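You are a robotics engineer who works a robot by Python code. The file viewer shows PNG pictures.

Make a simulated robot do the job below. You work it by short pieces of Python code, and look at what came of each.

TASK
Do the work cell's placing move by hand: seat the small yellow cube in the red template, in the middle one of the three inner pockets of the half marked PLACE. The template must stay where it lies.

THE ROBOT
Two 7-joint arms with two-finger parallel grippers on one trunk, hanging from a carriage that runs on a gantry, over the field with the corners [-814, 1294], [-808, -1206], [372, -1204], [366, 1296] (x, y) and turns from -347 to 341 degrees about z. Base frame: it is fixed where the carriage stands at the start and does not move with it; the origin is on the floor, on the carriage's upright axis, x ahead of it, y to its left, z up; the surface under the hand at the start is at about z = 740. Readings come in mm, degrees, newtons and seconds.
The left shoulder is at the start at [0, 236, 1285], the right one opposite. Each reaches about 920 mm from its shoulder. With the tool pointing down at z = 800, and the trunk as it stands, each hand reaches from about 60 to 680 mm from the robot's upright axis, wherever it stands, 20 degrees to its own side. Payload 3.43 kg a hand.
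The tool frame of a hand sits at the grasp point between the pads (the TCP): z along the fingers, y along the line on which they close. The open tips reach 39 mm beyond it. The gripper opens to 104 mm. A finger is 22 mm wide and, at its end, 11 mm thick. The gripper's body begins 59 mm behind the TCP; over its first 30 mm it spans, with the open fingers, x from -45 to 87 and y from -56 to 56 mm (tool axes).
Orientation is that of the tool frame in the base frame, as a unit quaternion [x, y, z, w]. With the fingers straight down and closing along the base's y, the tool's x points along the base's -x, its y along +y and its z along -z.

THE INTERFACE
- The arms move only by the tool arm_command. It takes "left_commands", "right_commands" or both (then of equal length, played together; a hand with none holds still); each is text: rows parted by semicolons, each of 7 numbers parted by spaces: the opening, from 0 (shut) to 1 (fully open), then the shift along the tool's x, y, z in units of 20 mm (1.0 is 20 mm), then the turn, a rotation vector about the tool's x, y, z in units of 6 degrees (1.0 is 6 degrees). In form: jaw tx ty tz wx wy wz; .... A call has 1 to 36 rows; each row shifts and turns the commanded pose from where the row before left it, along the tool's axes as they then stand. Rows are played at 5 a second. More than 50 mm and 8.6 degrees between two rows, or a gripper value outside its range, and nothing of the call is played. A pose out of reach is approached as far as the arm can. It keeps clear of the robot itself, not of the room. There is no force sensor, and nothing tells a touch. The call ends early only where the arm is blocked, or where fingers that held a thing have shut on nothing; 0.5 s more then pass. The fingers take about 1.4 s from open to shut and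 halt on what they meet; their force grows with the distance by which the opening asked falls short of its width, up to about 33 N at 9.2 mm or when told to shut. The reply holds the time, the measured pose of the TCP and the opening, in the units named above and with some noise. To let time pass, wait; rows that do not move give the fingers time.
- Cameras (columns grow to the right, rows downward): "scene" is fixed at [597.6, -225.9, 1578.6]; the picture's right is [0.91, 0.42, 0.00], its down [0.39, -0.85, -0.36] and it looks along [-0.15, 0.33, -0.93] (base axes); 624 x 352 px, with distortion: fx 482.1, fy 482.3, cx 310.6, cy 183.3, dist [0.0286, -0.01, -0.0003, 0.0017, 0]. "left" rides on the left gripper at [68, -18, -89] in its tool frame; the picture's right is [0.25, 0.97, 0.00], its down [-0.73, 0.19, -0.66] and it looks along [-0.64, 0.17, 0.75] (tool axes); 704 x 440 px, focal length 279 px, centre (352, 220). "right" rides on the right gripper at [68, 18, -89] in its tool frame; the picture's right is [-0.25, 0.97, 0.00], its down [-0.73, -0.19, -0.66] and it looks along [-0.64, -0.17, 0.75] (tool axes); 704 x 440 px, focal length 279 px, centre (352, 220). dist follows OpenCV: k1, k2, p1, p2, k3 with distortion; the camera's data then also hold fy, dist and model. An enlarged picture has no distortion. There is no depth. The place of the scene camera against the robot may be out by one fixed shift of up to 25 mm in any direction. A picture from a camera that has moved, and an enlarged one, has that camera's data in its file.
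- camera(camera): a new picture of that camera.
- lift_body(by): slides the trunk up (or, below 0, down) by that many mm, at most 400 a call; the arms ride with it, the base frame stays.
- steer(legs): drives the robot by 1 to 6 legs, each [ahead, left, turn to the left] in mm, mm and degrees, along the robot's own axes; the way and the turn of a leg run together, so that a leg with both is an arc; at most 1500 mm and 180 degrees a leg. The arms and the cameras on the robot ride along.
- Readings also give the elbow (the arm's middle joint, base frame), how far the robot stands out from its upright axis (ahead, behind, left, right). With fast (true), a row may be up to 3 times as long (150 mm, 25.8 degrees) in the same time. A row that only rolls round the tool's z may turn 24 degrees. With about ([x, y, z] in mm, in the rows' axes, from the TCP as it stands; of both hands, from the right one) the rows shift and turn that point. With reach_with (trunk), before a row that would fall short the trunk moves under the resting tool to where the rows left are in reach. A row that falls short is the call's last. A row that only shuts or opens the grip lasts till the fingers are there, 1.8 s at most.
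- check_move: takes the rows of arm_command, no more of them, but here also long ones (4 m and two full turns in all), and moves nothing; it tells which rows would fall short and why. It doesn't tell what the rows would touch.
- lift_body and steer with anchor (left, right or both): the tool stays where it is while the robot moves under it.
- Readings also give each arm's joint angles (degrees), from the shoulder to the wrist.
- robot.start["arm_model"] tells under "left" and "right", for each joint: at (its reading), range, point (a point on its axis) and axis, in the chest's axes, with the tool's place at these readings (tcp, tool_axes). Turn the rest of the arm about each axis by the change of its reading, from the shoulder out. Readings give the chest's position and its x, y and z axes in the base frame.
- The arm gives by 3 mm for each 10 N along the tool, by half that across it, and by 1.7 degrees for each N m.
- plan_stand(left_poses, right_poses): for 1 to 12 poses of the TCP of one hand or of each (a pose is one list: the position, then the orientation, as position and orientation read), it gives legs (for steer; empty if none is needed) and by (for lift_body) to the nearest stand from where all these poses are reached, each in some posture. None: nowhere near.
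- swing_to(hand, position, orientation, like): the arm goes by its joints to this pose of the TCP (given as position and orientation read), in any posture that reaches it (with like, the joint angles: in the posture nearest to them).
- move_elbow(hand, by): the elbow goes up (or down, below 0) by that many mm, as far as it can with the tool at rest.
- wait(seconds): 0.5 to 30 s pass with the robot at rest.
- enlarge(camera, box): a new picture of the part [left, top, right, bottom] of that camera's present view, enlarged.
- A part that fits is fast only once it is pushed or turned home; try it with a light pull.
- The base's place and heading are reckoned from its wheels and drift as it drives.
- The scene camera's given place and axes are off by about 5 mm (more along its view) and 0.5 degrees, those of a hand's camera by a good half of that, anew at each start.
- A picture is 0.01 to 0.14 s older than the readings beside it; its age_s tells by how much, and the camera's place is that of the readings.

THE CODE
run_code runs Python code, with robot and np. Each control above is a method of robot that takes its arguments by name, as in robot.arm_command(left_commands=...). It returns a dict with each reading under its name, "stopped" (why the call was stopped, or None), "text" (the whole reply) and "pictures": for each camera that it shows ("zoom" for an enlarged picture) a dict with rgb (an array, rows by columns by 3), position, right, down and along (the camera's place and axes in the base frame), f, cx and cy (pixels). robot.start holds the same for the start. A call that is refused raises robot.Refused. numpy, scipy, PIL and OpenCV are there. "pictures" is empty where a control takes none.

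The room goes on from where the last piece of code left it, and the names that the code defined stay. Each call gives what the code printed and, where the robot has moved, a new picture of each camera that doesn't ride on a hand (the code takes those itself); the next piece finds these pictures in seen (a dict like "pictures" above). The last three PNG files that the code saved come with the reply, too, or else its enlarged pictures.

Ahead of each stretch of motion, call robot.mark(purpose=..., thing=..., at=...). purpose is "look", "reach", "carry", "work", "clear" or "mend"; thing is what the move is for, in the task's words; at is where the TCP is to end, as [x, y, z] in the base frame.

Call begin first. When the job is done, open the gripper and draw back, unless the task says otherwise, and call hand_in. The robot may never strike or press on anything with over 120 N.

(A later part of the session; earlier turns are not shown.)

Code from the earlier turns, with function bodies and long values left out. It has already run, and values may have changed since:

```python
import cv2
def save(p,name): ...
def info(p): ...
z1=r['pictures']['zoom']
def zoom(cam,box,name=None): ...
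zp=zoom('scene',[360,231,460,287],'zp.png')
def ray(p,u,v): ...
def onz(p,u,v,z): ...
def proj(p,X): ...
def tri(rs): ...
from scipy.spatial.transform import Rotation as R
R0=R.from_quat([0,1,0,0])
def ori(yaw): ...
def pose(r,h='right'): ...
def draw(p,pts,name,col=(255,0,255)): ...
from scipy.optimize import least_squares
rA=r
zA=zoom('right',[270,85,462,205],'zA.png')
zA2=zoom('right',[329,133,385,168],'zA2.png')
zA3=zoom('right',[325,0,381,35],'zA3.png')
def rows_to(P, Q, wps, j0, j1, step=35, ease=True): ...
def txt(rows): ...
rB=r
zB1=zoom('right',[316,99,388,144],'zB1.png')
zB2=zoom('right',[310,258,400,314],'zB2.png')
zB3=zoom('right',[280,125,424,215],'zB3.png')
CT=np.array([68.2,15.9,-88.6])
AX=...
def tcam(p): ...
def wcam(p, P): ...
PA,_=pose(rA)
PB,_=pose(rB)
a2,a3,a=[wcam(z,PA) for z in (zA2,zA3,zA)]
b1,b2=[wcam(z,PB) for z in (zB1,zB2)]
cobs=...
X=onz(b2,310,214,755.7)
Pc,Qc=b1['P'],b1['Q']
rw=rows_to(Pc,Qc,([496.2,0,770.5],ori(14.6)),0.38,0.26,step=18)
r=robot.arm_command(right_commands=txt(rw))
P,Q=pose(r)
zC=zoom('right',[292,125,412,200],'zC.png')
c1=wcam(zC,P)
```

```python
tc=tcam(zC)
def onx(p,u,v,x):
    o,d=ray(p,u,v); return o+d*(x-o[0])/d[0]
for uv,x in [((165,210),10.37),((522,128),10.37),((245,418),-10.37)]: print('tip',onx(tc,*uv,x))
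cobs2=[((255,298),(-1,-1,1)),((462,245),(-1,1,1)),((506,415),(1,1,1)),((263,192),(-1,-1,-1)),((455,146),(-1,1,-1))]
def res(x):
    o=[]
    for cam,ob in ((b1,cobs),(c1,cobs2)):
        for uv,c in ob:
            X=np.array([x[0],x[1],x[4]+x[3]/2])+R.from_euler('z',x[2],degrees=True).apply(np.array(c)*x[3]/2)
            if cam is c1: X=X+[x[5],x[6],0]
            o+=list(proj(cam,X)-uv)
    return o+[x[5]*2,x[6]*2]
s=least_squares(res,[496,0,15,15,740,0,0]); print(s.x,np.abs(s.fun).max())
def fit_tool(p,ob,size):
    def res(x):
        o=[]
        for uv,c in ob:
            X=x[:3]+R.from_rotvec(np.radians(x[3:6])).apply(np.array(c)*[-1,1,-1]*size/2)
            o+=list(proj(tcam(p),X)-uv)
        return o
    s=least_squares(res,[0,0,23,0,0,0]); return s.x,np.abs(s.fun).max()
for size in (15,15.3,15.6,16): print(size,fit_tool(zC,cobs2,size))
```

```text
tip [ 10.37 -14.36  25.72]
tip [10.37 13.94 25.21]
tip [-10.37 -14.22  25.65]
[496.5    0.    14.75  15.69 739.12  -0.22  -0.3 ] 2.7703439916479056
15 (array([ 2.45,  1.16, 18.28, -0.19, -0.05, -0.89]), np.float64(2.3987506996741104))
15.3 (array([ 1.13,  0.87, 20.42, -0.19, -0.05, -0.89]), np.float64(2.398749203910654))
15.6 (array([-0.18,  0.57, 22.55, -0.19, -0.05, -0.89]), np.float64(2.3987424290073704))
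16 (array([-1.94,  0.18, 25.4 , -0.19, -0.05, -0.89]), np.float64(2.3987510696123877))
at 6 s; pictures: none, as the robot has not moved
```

```python
r=robot.arm_command(right_commands='0.09 0 0 0 0 0 0'); print(r['right_gripper_width'],r['right_position'],r['stopped'])
zD=zoom('right',[292,135,412,210],'zD.png'); P,Q=pose(r); d1=wcam(zD,P); print(d1['P'],(d1['Q']*R0.inv()).as_euler('xyz',degrees=True))
def path_rows(pts,yaws,j):
    out=[]
    for i in range(len(pts)-1):
        Qi,Qn=ori(yaws[i]),ori(yaws[i+1])
        out.append([j,*(Qi.inv().apply(np.array(pts[i+1])-pts[i])/20),*(np.degrees((Qi.inv()*Qn).as_rotvec())/6)])
    return out
B=np.array([[496,-0.3,770.5],[496,-0.3,850],[681,6.7,850],[681,6.7,812]])
s=(1-np.cos(np.pi*np.linspace(0,1,14)))/2
pts=np.array([(1-t)**3*B[0]+3*t*(1-t)**2*B[1]+3*t*t*(1-t)*B[2]+t**3*B[3] for t in s]); print(pts)
carry=path_rows(pts,14.6+(12.7-14.6)*s,0.09)
print(robot.check_move(right_commands=txt(carry+[[0.09,0,0,1.5,0,0,0]]))['text'])
```

```text
16.0 [496.0, -1.0, 770.5] None
{'position': array([424.3,  -0.6, 858.2]), 'right': array([0.01, 1.  , 0.  ]), 'down': array([ 0.75, -0.  ,  0.66]), 'along': array([ 0.66, -0.  , -0.75]), 'f': 1637.3, 'cx': 352.0, 'cy': 498.7, 'age_s': 0.051, 'rgb': (440, 704, 3)}
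[495.52  -1.04 770.01] [-0.01 -0.26 14.36]
[[496.    -0.3  770.5 ]
 [496.12  -0.3  773.91]
 [497.75  -0.23 783.38]
 [504.04   0.   796.8 ]
 [518.16   0.54 811.3 ]
 [541.36   1.42 824.02]
 [571.86   2.57 832.79]
 [605.14   3.83 836.56]
 [635.64   4.98 835.52]
 [658.84   5.86 830.89]
 [672.96   6.4  824.45]
 [679.25   6.63 818.15]
 [680.88   6.7  813.63]
 [681.     6.7  812.  ]]
every row is in reach
at 7 s; pictures: scene, zD.png
```

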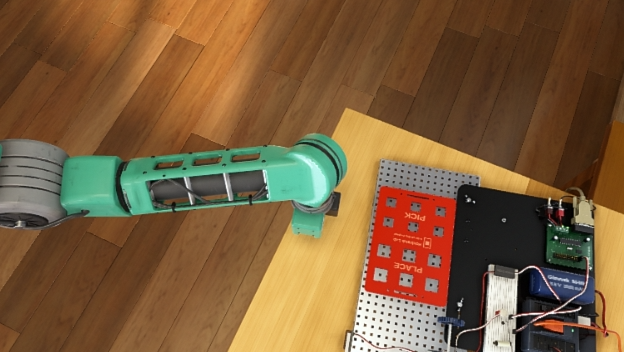

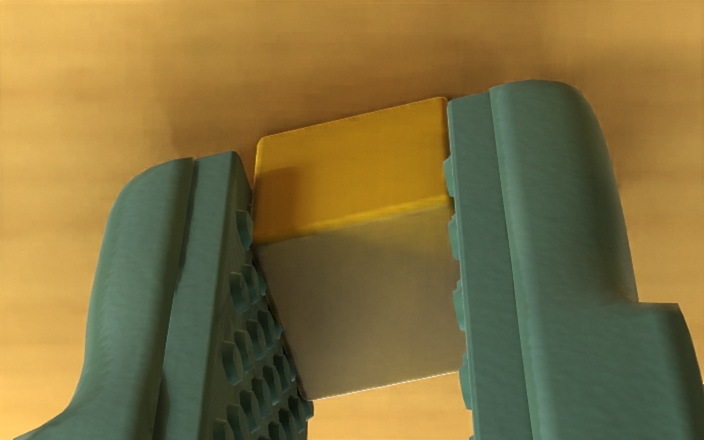

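```python
robot.mark(purpose='carry',thing='small yellow cube to the middle inner pocket of the PLACE half',at=[681,6.7,783])
r=robot.arm_command(right_commands=txt(carry)); print(r['text']); rE=r
P,Q=pose(r)
pE=robot.camera(camera='right')['pictures']['right']; save(pE,'r.png')
zE=zoom('right',[272,105,432,205],'zE.png'); e1=wcam(zE,P); print(e1['P'],(e1['Q']*R0.inv()).as_euler('xyz',degrees=True))
zE2=zoom('right',[192,10,512,210],'zE2.png'); e2=wcam(zE2,P)
```

```text
t: 10.1
left_position: [522.8, 339.0, 1088.1]
left_orientation: [-0.13, 0.992, 0.0, 0.0]
left_gripper_width: 104.0
left_joint angles: [-5.2, 2.4, 86.9, 28.7, 105.8, 163.9, 111.0]
left_elbow: [177.4, 283.7, 1158.1]
right_position: [680.2, 5.4, 812.6]
right_orientation: [-0.107, 0.994, 0.001, 0.001]
right_gripper_width: 16.0
right_joint angles: [-6.0, 21.3, 31.2, 37.2, 145.2, 108.9, 153.6]
right_elbow: [328.8, -127.7, 1064.0]
right joints allow a turn about the tool's z of: [20.0, -330.0]
trunk travel left (down, up): [-378.0, 262.0]
robot x, y, heading: [70.3, 25.4, 15.0]
stands out: [643.0, 94.0, 313.0, 314.0]
chest position: [72.3, 23.6, 1284.6]
chest axes: [[0.9665, 0.2566, -0.0001], [-0.2566, 0.9665, 0.0], [0.0001, 0.0, 1.0]]
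{'position': array([609.5,   8.8, 898.9]), 'right': array([0.04, 1.  , 0.  ]), 'down': array([ 0.75, -0.03,  0.66]), 'along': array([ 0.66, -0.02, -0.75]), 'f': 1228.0, 'cx': 352.0, 'cy': 506.0, 'age_s': 0.036, 'rgb': (440, 704, 3)}
[680.02   5.71 811.27] [ 0.15 -0.07 12.35]
{'position': array([609.5,   8.8, 898.9]), 'right': array([0.04, 1.  , 0.  ]), 'down': array([ 0.75, -0.03,  0.66]), 'along': array([ 0.66, -0.02, -0.75]), 'f': 614.0, 'cx': 352.0, 'cy': 462.0, 'age_s': 0.036, 'rgb': (440, 704, 3)}
at 10 s; pictures: scene, r.png, zE.png, zE2.png
```

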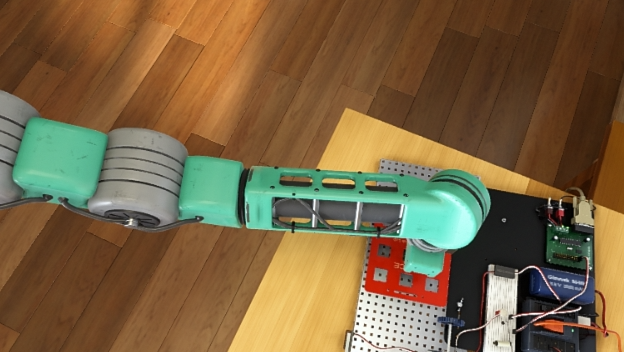

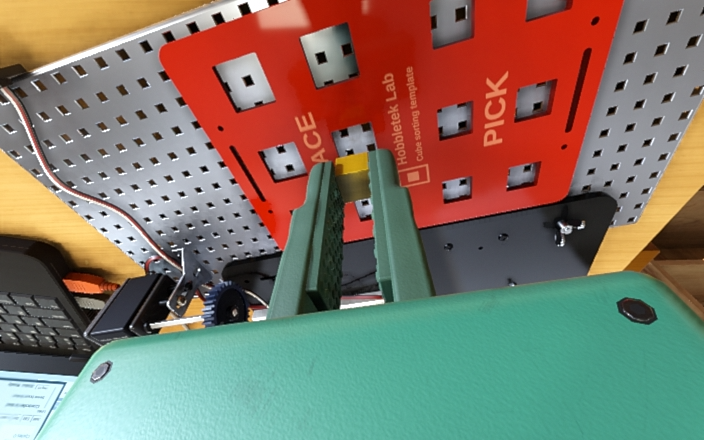

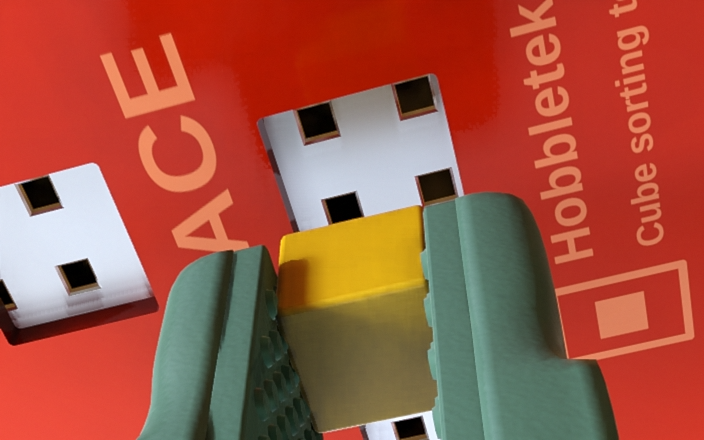

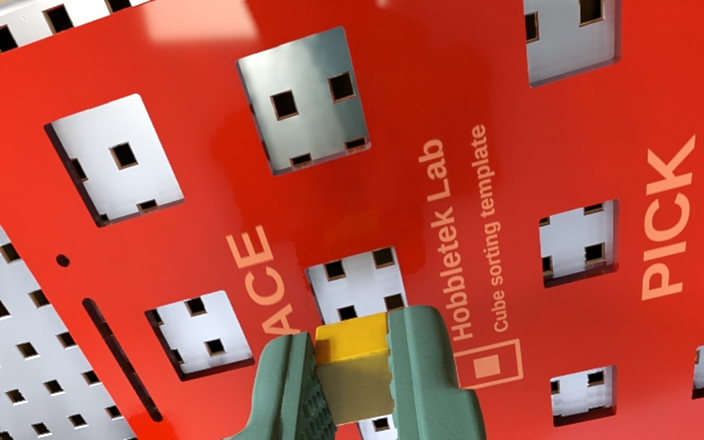

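```python
for u,v,w in [((232,205),(263,324),(255,119)),((416,167),(438,303),(436,71))]:
    print('pocket',*tri([ray(a2,*u),ray(b2,*v),ray(e1,*w)]),'BE',*tri([ray(b2,*v),ray(e1,*w)]))
for u,v,w in [((258,129),(170,110),(235,60)),((317,117),(363,83),(344,24)),((327,173),(402,202),(372,150)),((270,185),(219,225),(273,177))]:
    print('pocket1',*tri([ray(a,*u),ray(b2,*v),ray(e2,*w)]),'BE',*tri([ray(b2,*v),ray(e2,*w)]))
te=tcam(zE);te2=tcam(zE2)
for z in (54,55,56,57):
    n=np.array([onz(te,*w,z) for w in [(255,119),(436,71)]])
    k=np.array([onz(te2,*w,z) for w in [(235,60),(344,24),(372,150),(273,177)]])
    k2=np.array([onz(te2,*w,z) for w in [(143,311),(224,289),(258,364),(181,382)]])
    W=np.linalg.norm(n[1]-n[0])
    print(z,'near',n[:,:2].ravel(),'W',round(W,2),'centre',n.mean(0)-[W/2,0,0],'p1',k.mean(0),[round(float(np.linalg.norm(k[i]-k[i-1])),2) for i in range(4)],'p2',k2.mean(0))
for z in (59,60,61):
    h=np.array([onz(te,*w,z) for w in [(305,145),(401,121),(331,101),(357,191),(415,176),(321,200)]])
    print(z,'pitch',np.linalg.norm(h[1]-h[0]),np.linalg.norm(h[3]-h[2]),np.linalg.norm(h[5]-h[4]))
cobs3=[((277,316),(-1,-1,1)),((432,276),(-1,1,1)),((318,433),(1,-1,1)),((281,237),(-1,-1,-1)),((423,203),(-1,1,-1))]
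for size in (15.6,16): print(size,fit_tool(zE,cobs3,size))
zE3=zoom('right',[292,135,412,210],'zE3.png')
```

```text
pocket [672.66  -7.09 754.98] [0.9159474084872233, 0.37846754427019, 0.5504063163562499] BE [672.77  -7.56 754.82] [0.09680740583158613, 0.09680740583160101]
pocket [667.7   14.98 754.98] [0.6822764610068083, 0.24228420783859825, 0.4419241103555778] BE [667.64  14.63 755.03] [0.09895999220125587, 0.0989599922012382]
pocket1 [628.67 -16.79 755.45] [1.0704172818221467, 0.6297697250608562, 0.5042208175113114] BE [629.02 -17.35 755.19] [0.10260899490848942, 0.10260899490853143]
pocket1 [623.91   5.32 755.3 ] [1.3266746726447705, 0.7093637953716294, 0.6217170898374664] BE [624.05   4.66 755.23] [0.048357443184161276, 0.04835744318416055]
pocket1 [646.29  10.05 755.1 ] [0.9182769195977942, 0.4482212214722132, 0.5022051022548412] BE [646.66   9.65 754.96] [0.023289724528003836, 0.023289724527999513]
pocket1 [650.98 -12.15 755.26] [0.6152080785745482, 0.3079635469347804, 0.34404424970923825] BE [651.25 -12.47 755.06] [0.005958852177610085, 0.005958852177610896]
54 near [ 10.97 -11.21  11.18  11.18] W 22.39 centre [-0.12 -0.01 54.  ] p1 [43.78 -0.19 54.  ] [22.39, 22.19, 22.75, 22.27] p2 [ -0.41 -42.75  54.  ]
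55 near [ 10.57 -11.4   10.78  11.15] W 22.55 centre [-0.6  -0.12 55.  ] p1 [43.61 -0.31 55.  ] [22.55, 22.35, 22.91, 22.43] p2 [ -0.9  -43.17  55.  ]
56 near [ 10.17 -11.59  10.38  11.12] W 22.71 centre [-1.08 -0.24 56.  ] p1 [43.44 -0.42 56.  ] [22.7, 22.5, 23.07, 22.58] p2 [ -1.38 -43.58  56.  ]
57 near [  9.77 -11.78   9.98  11.08] W 22.86 centre [-1.56 -0.35 57.  ] p1 [43.27 -0.53 57.  ] [22.86, 22.66, 23.23, 22.74] p2 [ -1.86 -43.99  57.  ]
59 pitch 12.509439825330578 12.512829624328266 12.65755147624463
60 pitch 12.594192127670214 12.597604892785771 12.743307245053874
61 pitch 12.678944430009857 12.682380161243278 12.829063013863122
15.6 (array([-1.04, -0.21, 23.38,  1.01,  0.06,  0.25]), np.float64(2.3804041761690087))
16 (array([-2.82, -0.62, 26.25,  1.01,  0.06,  0.25]), np.float64(2.380401041305106))
{'position': array([609.5,   8.8, 898.9]), 'right': array([0.04, 1.  , 0.  ]), 'down': array([ 0.75, -0.03,  0.66]), 'along': array([ 0.66, -0.02, -0.75]), 'f': 1637.3, 'cx': 352.0, 'cy': 498.7, 'age_s': 0.036, 'rgb': (440, 704, 3)}
at 10 s; pictures: zE3.png
```

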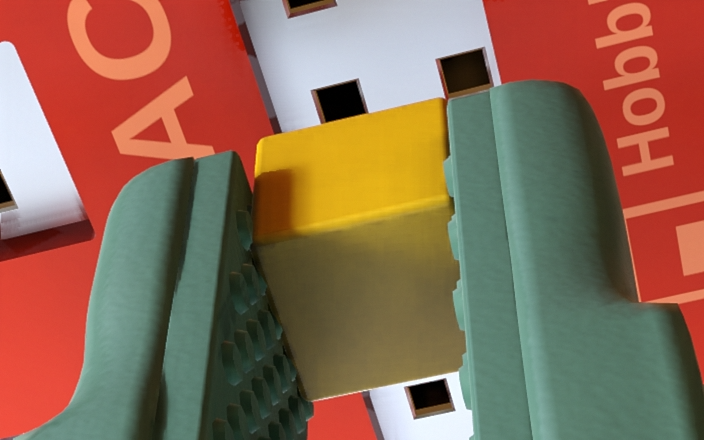

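```python
fr=np.array([3,7,8,6,3,1.5,0.7]); tot=fr.sum()
rw=[[0.09,0.3*f/tot/20,0,f/20,0,0,-0.35*f/tot/6] for f in fr]
r=robot.arm_command(right_commands=txt(rw)); print(r['text']); rF=r
P,Q=pose(r)
zF=zoom('right',[292,135,412,210],'zF.png'); g1=wcam(zF,P); print(g1['P'],(g1['Q']*R0.inv()).as_euler('xyz',degrees=True))
zF2=zoom('right',[192,30,512,230],'zF2.png'); g2=wcam(zF2,P)
```

```text
t: 11.7
left_position: [522.7, 339.0, 1088.1]
left_orientation: [-0.13, 0.992, 0.0, 0.0]
left_gripper_width: 104.0
left_joint angles: [-5.2, 2.5, 86.9, 28.7, 105.8, 163.9, 111.0]
left_elbow: [177.4, 283.7, 1158.1]
right_position: [680.5, 5.3, 783.1]
right_orientation: [-0.113, 0.994, 0.001, 0.001]
right_gripper_width: 16.0
right_joint angles: [-6.0, 23.5, 26.9, 35.4, 147.7, 103.5, 155.6]
right_elbow: [330.2, -127.3, 1061.4]
right joints allow a turn about the tool's z of: [10.0, -330.0]
trunk travel left (down, up): [-378.0, 262.0]
robot x, y, heading: [70.3, 25.4, 15.0]
stands out: [641.0, 94.0, 313.0, 314.0]
chest position: [72.3, 23.6, 1284.6]
chest axes: [[0.9665, 0.2566, -0.0001], [-0.2566, 0.9665, 0.0], [0.0001, 0.0, 1.0]]
{'position': array([608.9,   8.9, 869.5]), 'right': array([0.03, 1.  , 0.  ]), 'down': array([ 0.75, -0.02,  0.66]), 'along': array([ 0.66, -0.02, -0.75]), 'f': 1637.3, 'cx': 352.0, 'cy': 498.7, 'age_s': 0.037, 'rgb': (440, 704, 3)}
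[679.96   5.93 781.89] [-0.02 -0.14 12.9 ]
{'position': array([608.9,   8.9, 869.5]), 'right': array([0.03, 1.  , 0.  ]), 'down': array([ 0.75, -0.02,  0.66]), 'along': array([ 0.66, -0.02, -0.75]), 'f': 614.0, 'cx': 352.0, 'cy': 418.0, 'age_s': 0.037, 'rgb': (440, 704, 3)}
at 12 s; pictures: scene, zF.png, zF2.png
```

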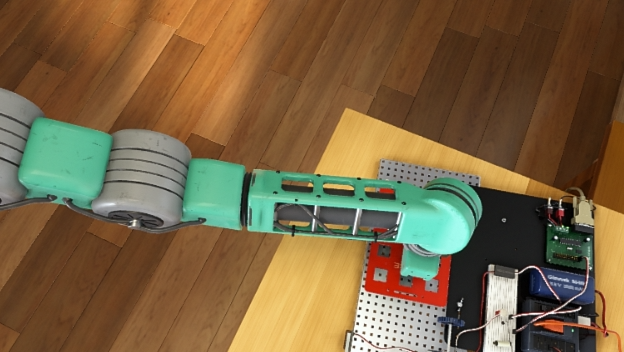

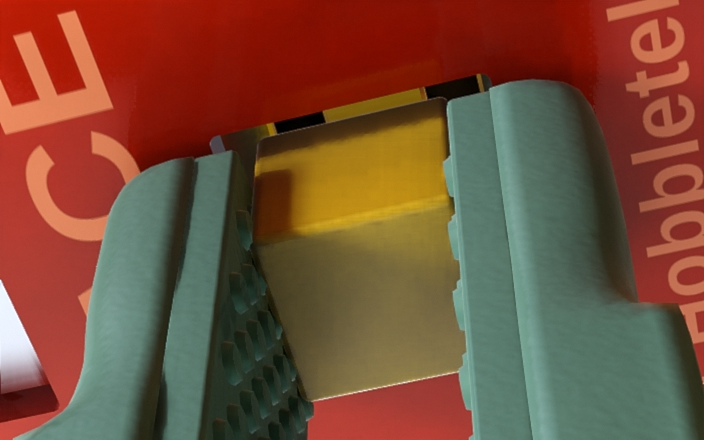

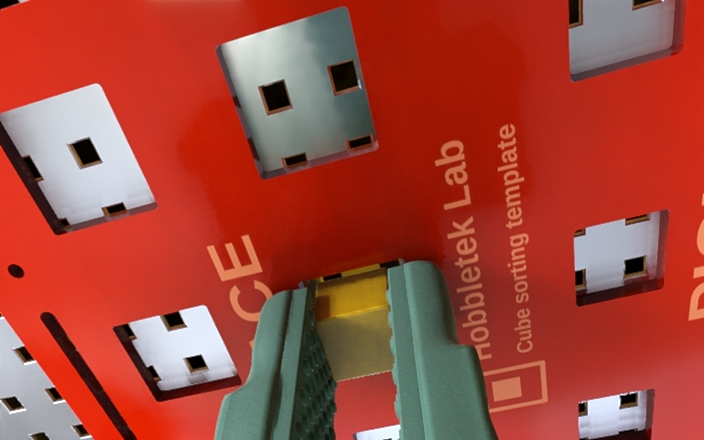

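```python
tf,tf2=tcam(zF),tcam(zF2)
for z in (26,27,28):
    n=np.array([onz(tf,*w,z) for w in [(207,138),(488,71)]])
    k=np.array([onz(tf2,*w,z) for w in [(214,46),(347,4),(380,149),(261,181)]])
    print(z,n[:,:2].ravel(),k.mean(0),[round(float(np.linalg.norm(k[i]-k[i-1])),2) for i in range(4)])
zF3=zoom('right',[322,138,382,176],'zF3.png')
```

```text
26 [ 10.51 -10.89  10.49  11.41] [43.4   0.36 26.  ] [22.4, 22.32, 22.47, 22.6]
27 [ 10.01 -11.12   9.99  11.37] [43.19  0.23 27.  ] [22.59, 22.51, 22.66, 22.8]
28 [  9.5  -11.36   9.49  11.34] [42.97  0.09 28.  ] [22.79, 22.7, 22.86, 23.0]
{'position': array([608.9,   8.9, 869.5]), 'right': array([0.03, 1.  , 0.  ]), 'down': array([ 0.75, -0.02,  0.66]), 'along': array([ 0.66, -0.02, -0.75]), 'f': 3231.5, 'cx': 352.0, 'cy': 949.5, 'age_s': 0.037, 'rgb': (440, 704, 3)}
at 12 s; pictures: zF3.png
```

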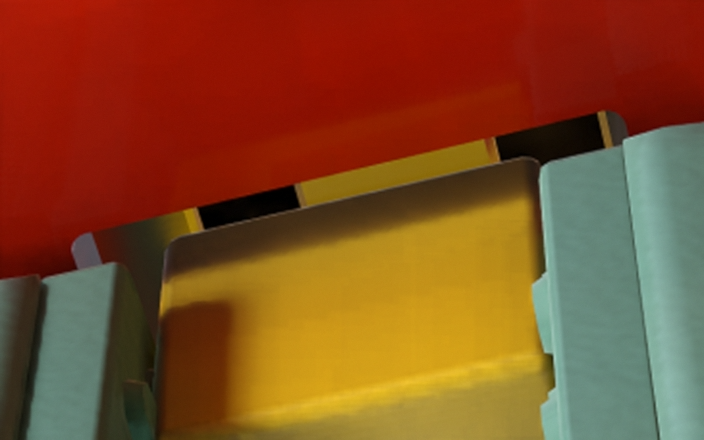

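```python
robot.mark(purpose='clear',thing='small yellow cube',at=[580,-16,920])
B=np.array([[680,6,782],[680,6,880],[660,1.5,920],[580,-16,920]])
s=(1-np.cos(np.pi*np.linspace(0,1,12)))/2
pts=np.array([(1-t)**3*B[0]+3*t*(1-t)**2*B[1]+3*t*t*(1-t)*B[2]+t**3*B[3] for t in s])
rw=path_rows(pts,np.full(12,12.9),0.23)
for x,j in zip(rw,[.23,.23,.23,.23,.35,.5,.65,.8,.95,1,1]): x[0]=j
r=robot.arm_command(right_commands=txt([[0.23,0,0,0,0,0,0]]+rw)); print(r['text'])
P,Q=pose(r)
zp2=zoom('scene',[360,231,460,287],'zp2.png')
z12=zoom('scene',[350,175,480,315],'z12.png')
pG=robot.camera(camera='right')['pictures']['right']
u,v=proj(wcam(pG,P),[681,6,757])
zG=zoom('right',[int(u-56),int(v-35),int(u-56)+112,int(v-35)+70],'zG.png')
def red(p):
    a=p['rgb'].astype(int); return ((a[...,0]>140)&(a[...,1]<80)&(a[...,2]<70)).astype(np.float32)
print('template shift px',cv2.phaseCorrelate(red(zp),red(zp2)),cv2.phaseCorrelate(red(z1),red(z12)))
```

```text
t: 14.9
left_position: [522.7, 339.0, 1088.2]
left_orientation: [-0.13, 0.992, 0.0, 0.0]
left_gripper_width: 104.0
left_joint angles: [-5.2, 2.2, 86.3, 29.5, 106.1, 163.6, 111.4]
left_elbow: [177.4, 283.7, 1158.1]
right_position: [581.0, -18.3, 919.1]
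right_orientation: [-0.113, 0.994, 0.0, 0.001]
right_gripper_width: 103.8
right_joint angles: [-7.7, -10.3, 58.7, 60.4, 126.3, 139.6, 136.0]
right_elbow: [241.8, -159.2, 1048.8]
right joints allow a turn about the tool's z of: [40.0, -320.0]
trunk travel left (down, up): [-378.0, 262.0]
robot x, y, heading: [70.3, 25.4, 15.0]
stands out: [577.0, 109.0, 313.0, 316.0]
chest position: [71.8, 24.0, 1286.8]
chest axes: [[0.9665, 0.2566, -0.0001], [-0.2566, 0.9665, 0.0], [0.0001, 0.0, 1.0]]
{'position': array([ 597.6, -225.9, 1578.6]), 'right': array([0.91, 0.42, 0.  ]), 'down': array([ 0.39, -0.85, -0.36]), 'along': array([-0.15,  0.33, -0.93]), 'f': 3019.9, 'cx': -308.2, 'cy': -297.9, 'age_s': 0.045, 'rgb': (350, 624, 3)}
{'position': array([ 597.6, -225.9, 1578.6]), 'right': array([0.91, 0.42, 0.  ]), 'down': array([ 0.39, -0.85, -0.36]), 'along': array([-0.15,  0.33, -0.93]), 'f': 1209.4, 'cx': 51.2, 'cy': 20.7, 'age_s': 0.045, 'rgb': (350, 624, 3)}
{'position': array([ 509.9,  -15.2, 1009. ]), 'right': array([0.03, 1.  , 0.  ]), 'down': array([ 0.75, -0.02,  0.66]), 'along': array([ 0.66, -0.02, -0.75]), 'f': 1754.3, 'cx': 188.6, 'cy': 440.0, 'age_s': 0.04, 'rgb': (440, 704, 3)}
template shift px ((0.7871514796480596, 5.030935015138937), 0.8058401607259115) ((0.6345727257476597, 1.8991335387660229), 0.805861921251085)
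at 15 s; pictures: scene, zp2.png, z12.png, zG.png
```

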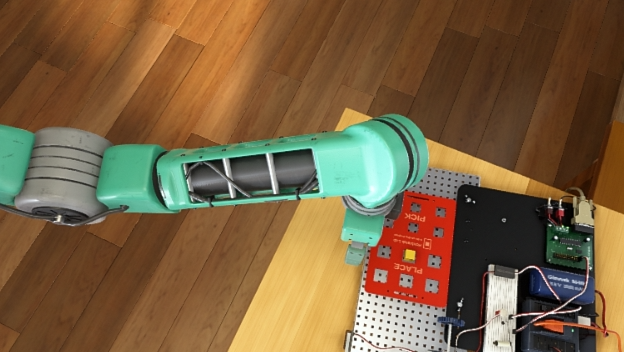

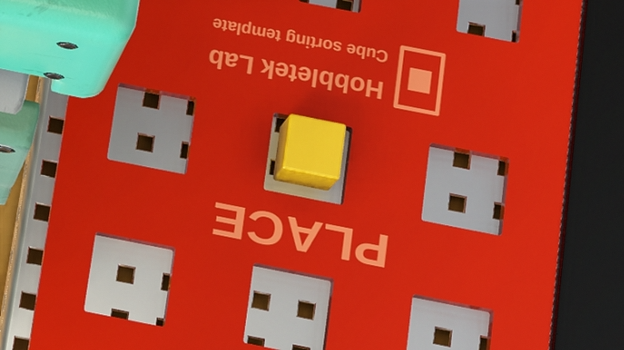

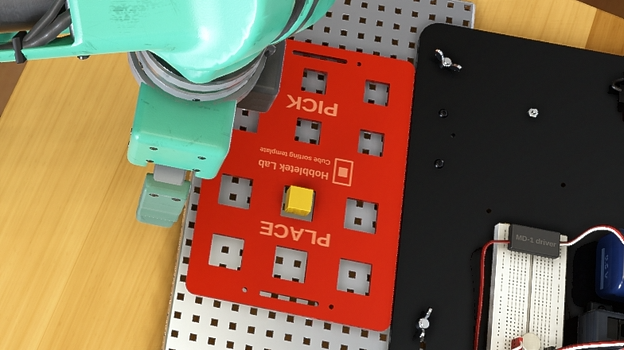

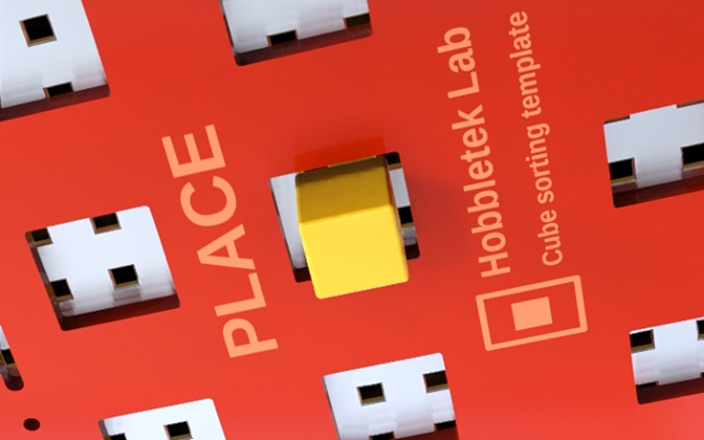

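```python
def rect(p,z,c,half=(70,95),k=5,yaw=12.7):
    xs=np.arange(-half[0]*k,half[0]*k)/k; ys=np.arange(-half[1]*k,half[1]*k)/k
    X,Y=np.meshgrid(xs,-ys); Rz=R.from_euler('z',yaw,degrees=True).as_matrix()
    W=np.stack([X,Y,0*X],-1)@Rz.T+[c[0],c[1],z]-p['position']
    C=W@np.linalg.inv(np.array([p['right'],p['down'],p['along']]).T).T
    u=(p['cx']+p['f']*C[...,0]/C[...,2]).astype(np.float32); v=(p['cy']+p['f']*C[...,1]/C[...,2]).astype(np.float32)
    return cv2.remap(np.ascontiguousarray(p['rgb']).astype(np.uint8),u,v,cv2.INTER_LINEAR)
def pockets(p):
    im=rect(p,755,(675.7,11.8),half=(70,120)).astype(int)
    m=~((im[...,0]>100)&(im[...,0]-im[...,1]>60))
    n,l,stt,c=cv2.connectedComponentsWithStats(m.astype(np.uint8))
    return np.array([[c[i][0]/5-70,120-c[i][1]/5] for i in range(1,n) if 200<stt[i,4]/25<600])
for pa,pb in ((z1,z12),(zp,zp2)):
    A_,B_=pockets(pa),pockets(pb)
    for b_ in B_:
        i=np.argmin(np.linalg.norm(A_-b_,axis=1)); print(A_[i],b_-A_[i])
    print()
# holes of the plate against the neighbouring pocket, before and after the descent
for nm,cam,z,cs_,hs in (('hover',te2,56.3,[(235,60),(344,24),(372,150),(273,177)],[(285,104),(342,86)]),('down',tf2,27.3,[(214,46),(347,4),(380,149),(261,181)],[(275,97),(343,77)])):
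    print(nm,np.mean([onz(cam,*w,z) for w in cs_],0)-np.mean([onz(cam,*w,z+4.3) for w in hs],0))
zq2=zoom('scene',[395,246,425,266],'zq2.png')
zG2=zoom('right',[int(u-28),int(v-17),int(u-28)+56,int(v-17)+35],'zG2.png')
save(pG,'r.png')
```

```text
[43.77 90.89] [ 0.35 -1.32]
[-0.75 90.35] [ 0.17 -1.39]
[44.13 53.25] [ 0.26 -1.29]
[-0.37 52.68] [ 0.31 -1.32]
[-0.24 -0.02] [ 0.51 -0.89]
[43.25  0.45] [ 0.26 -1.34]
[-43.74  -0.56] [ 0.29 -1.36]
[ 43.72 -42.01] [ 0.28 -1.37]
[  0.21 -42.41] [ 0.3  -1.44]
[-43.25 -43.01] [ 0.25 -1.43]

[-0.15 -0.4 ] [ 0.43 -0.84]
[43.28  0.11] [ 0.29 -1.43]
[-43.6   -0.89] [ 0.26 -1.45]
[-43.11 -43.3 ] [ 0.27 -1.41]

hover [-0.91 -1.61 -4.3 ]
down [-0.72 -1.42 -4.3 ]
{'position': array([ 597.6, -225.9, 1578.6]), 'right': array([0.91, 0.42, 0.  ]), 'down': array([ 0.39, -0.85, -0.36]), 'along': array([-0.15,  0.33, -0.93]), 'f': 7401.4, 'cx': -1209.9, 'cy': -938.6, 'age_s': 0.045, 'rgb': (350, 624, 3)}
{'position': array([ 509.9,  -15.2, 1009. ]), 'right': array([0.03, 1.  , 0.  ]), 'down': array([ 0.75, -0.02,  0.66]), 'along': array([ 0.66, -0.02, -0.75]), 'f': 3508.5, 'cx': 25.1, 'cy': 653.7, 'age_s': 0.04, 'rgb': (440, 704, 3)}
at 15 s; pictures: zq2.png, zG2.png, r.png
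```

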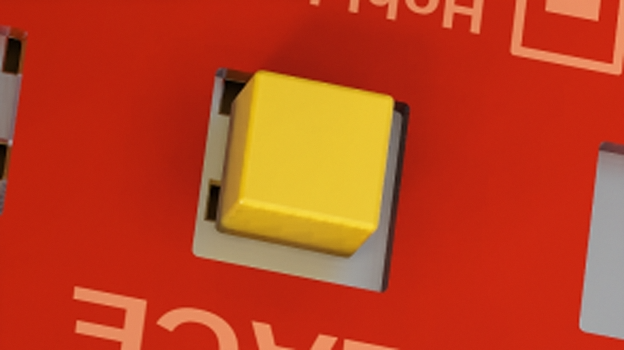

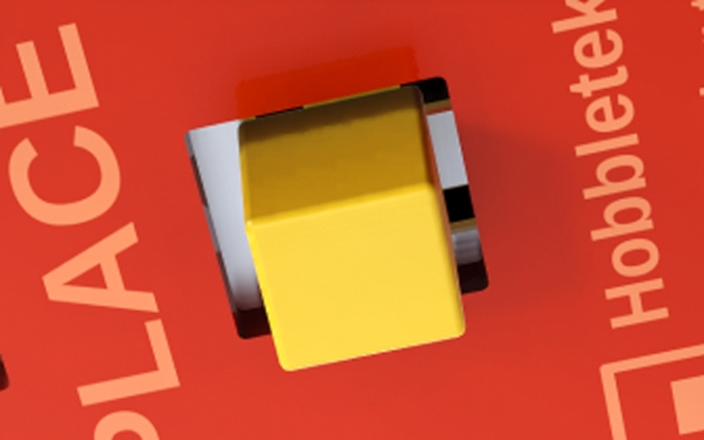

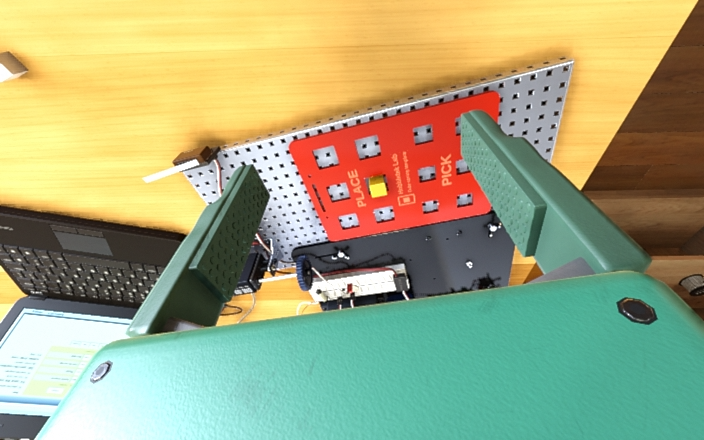

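Request:
hand_in()

```text
Handed in.
```

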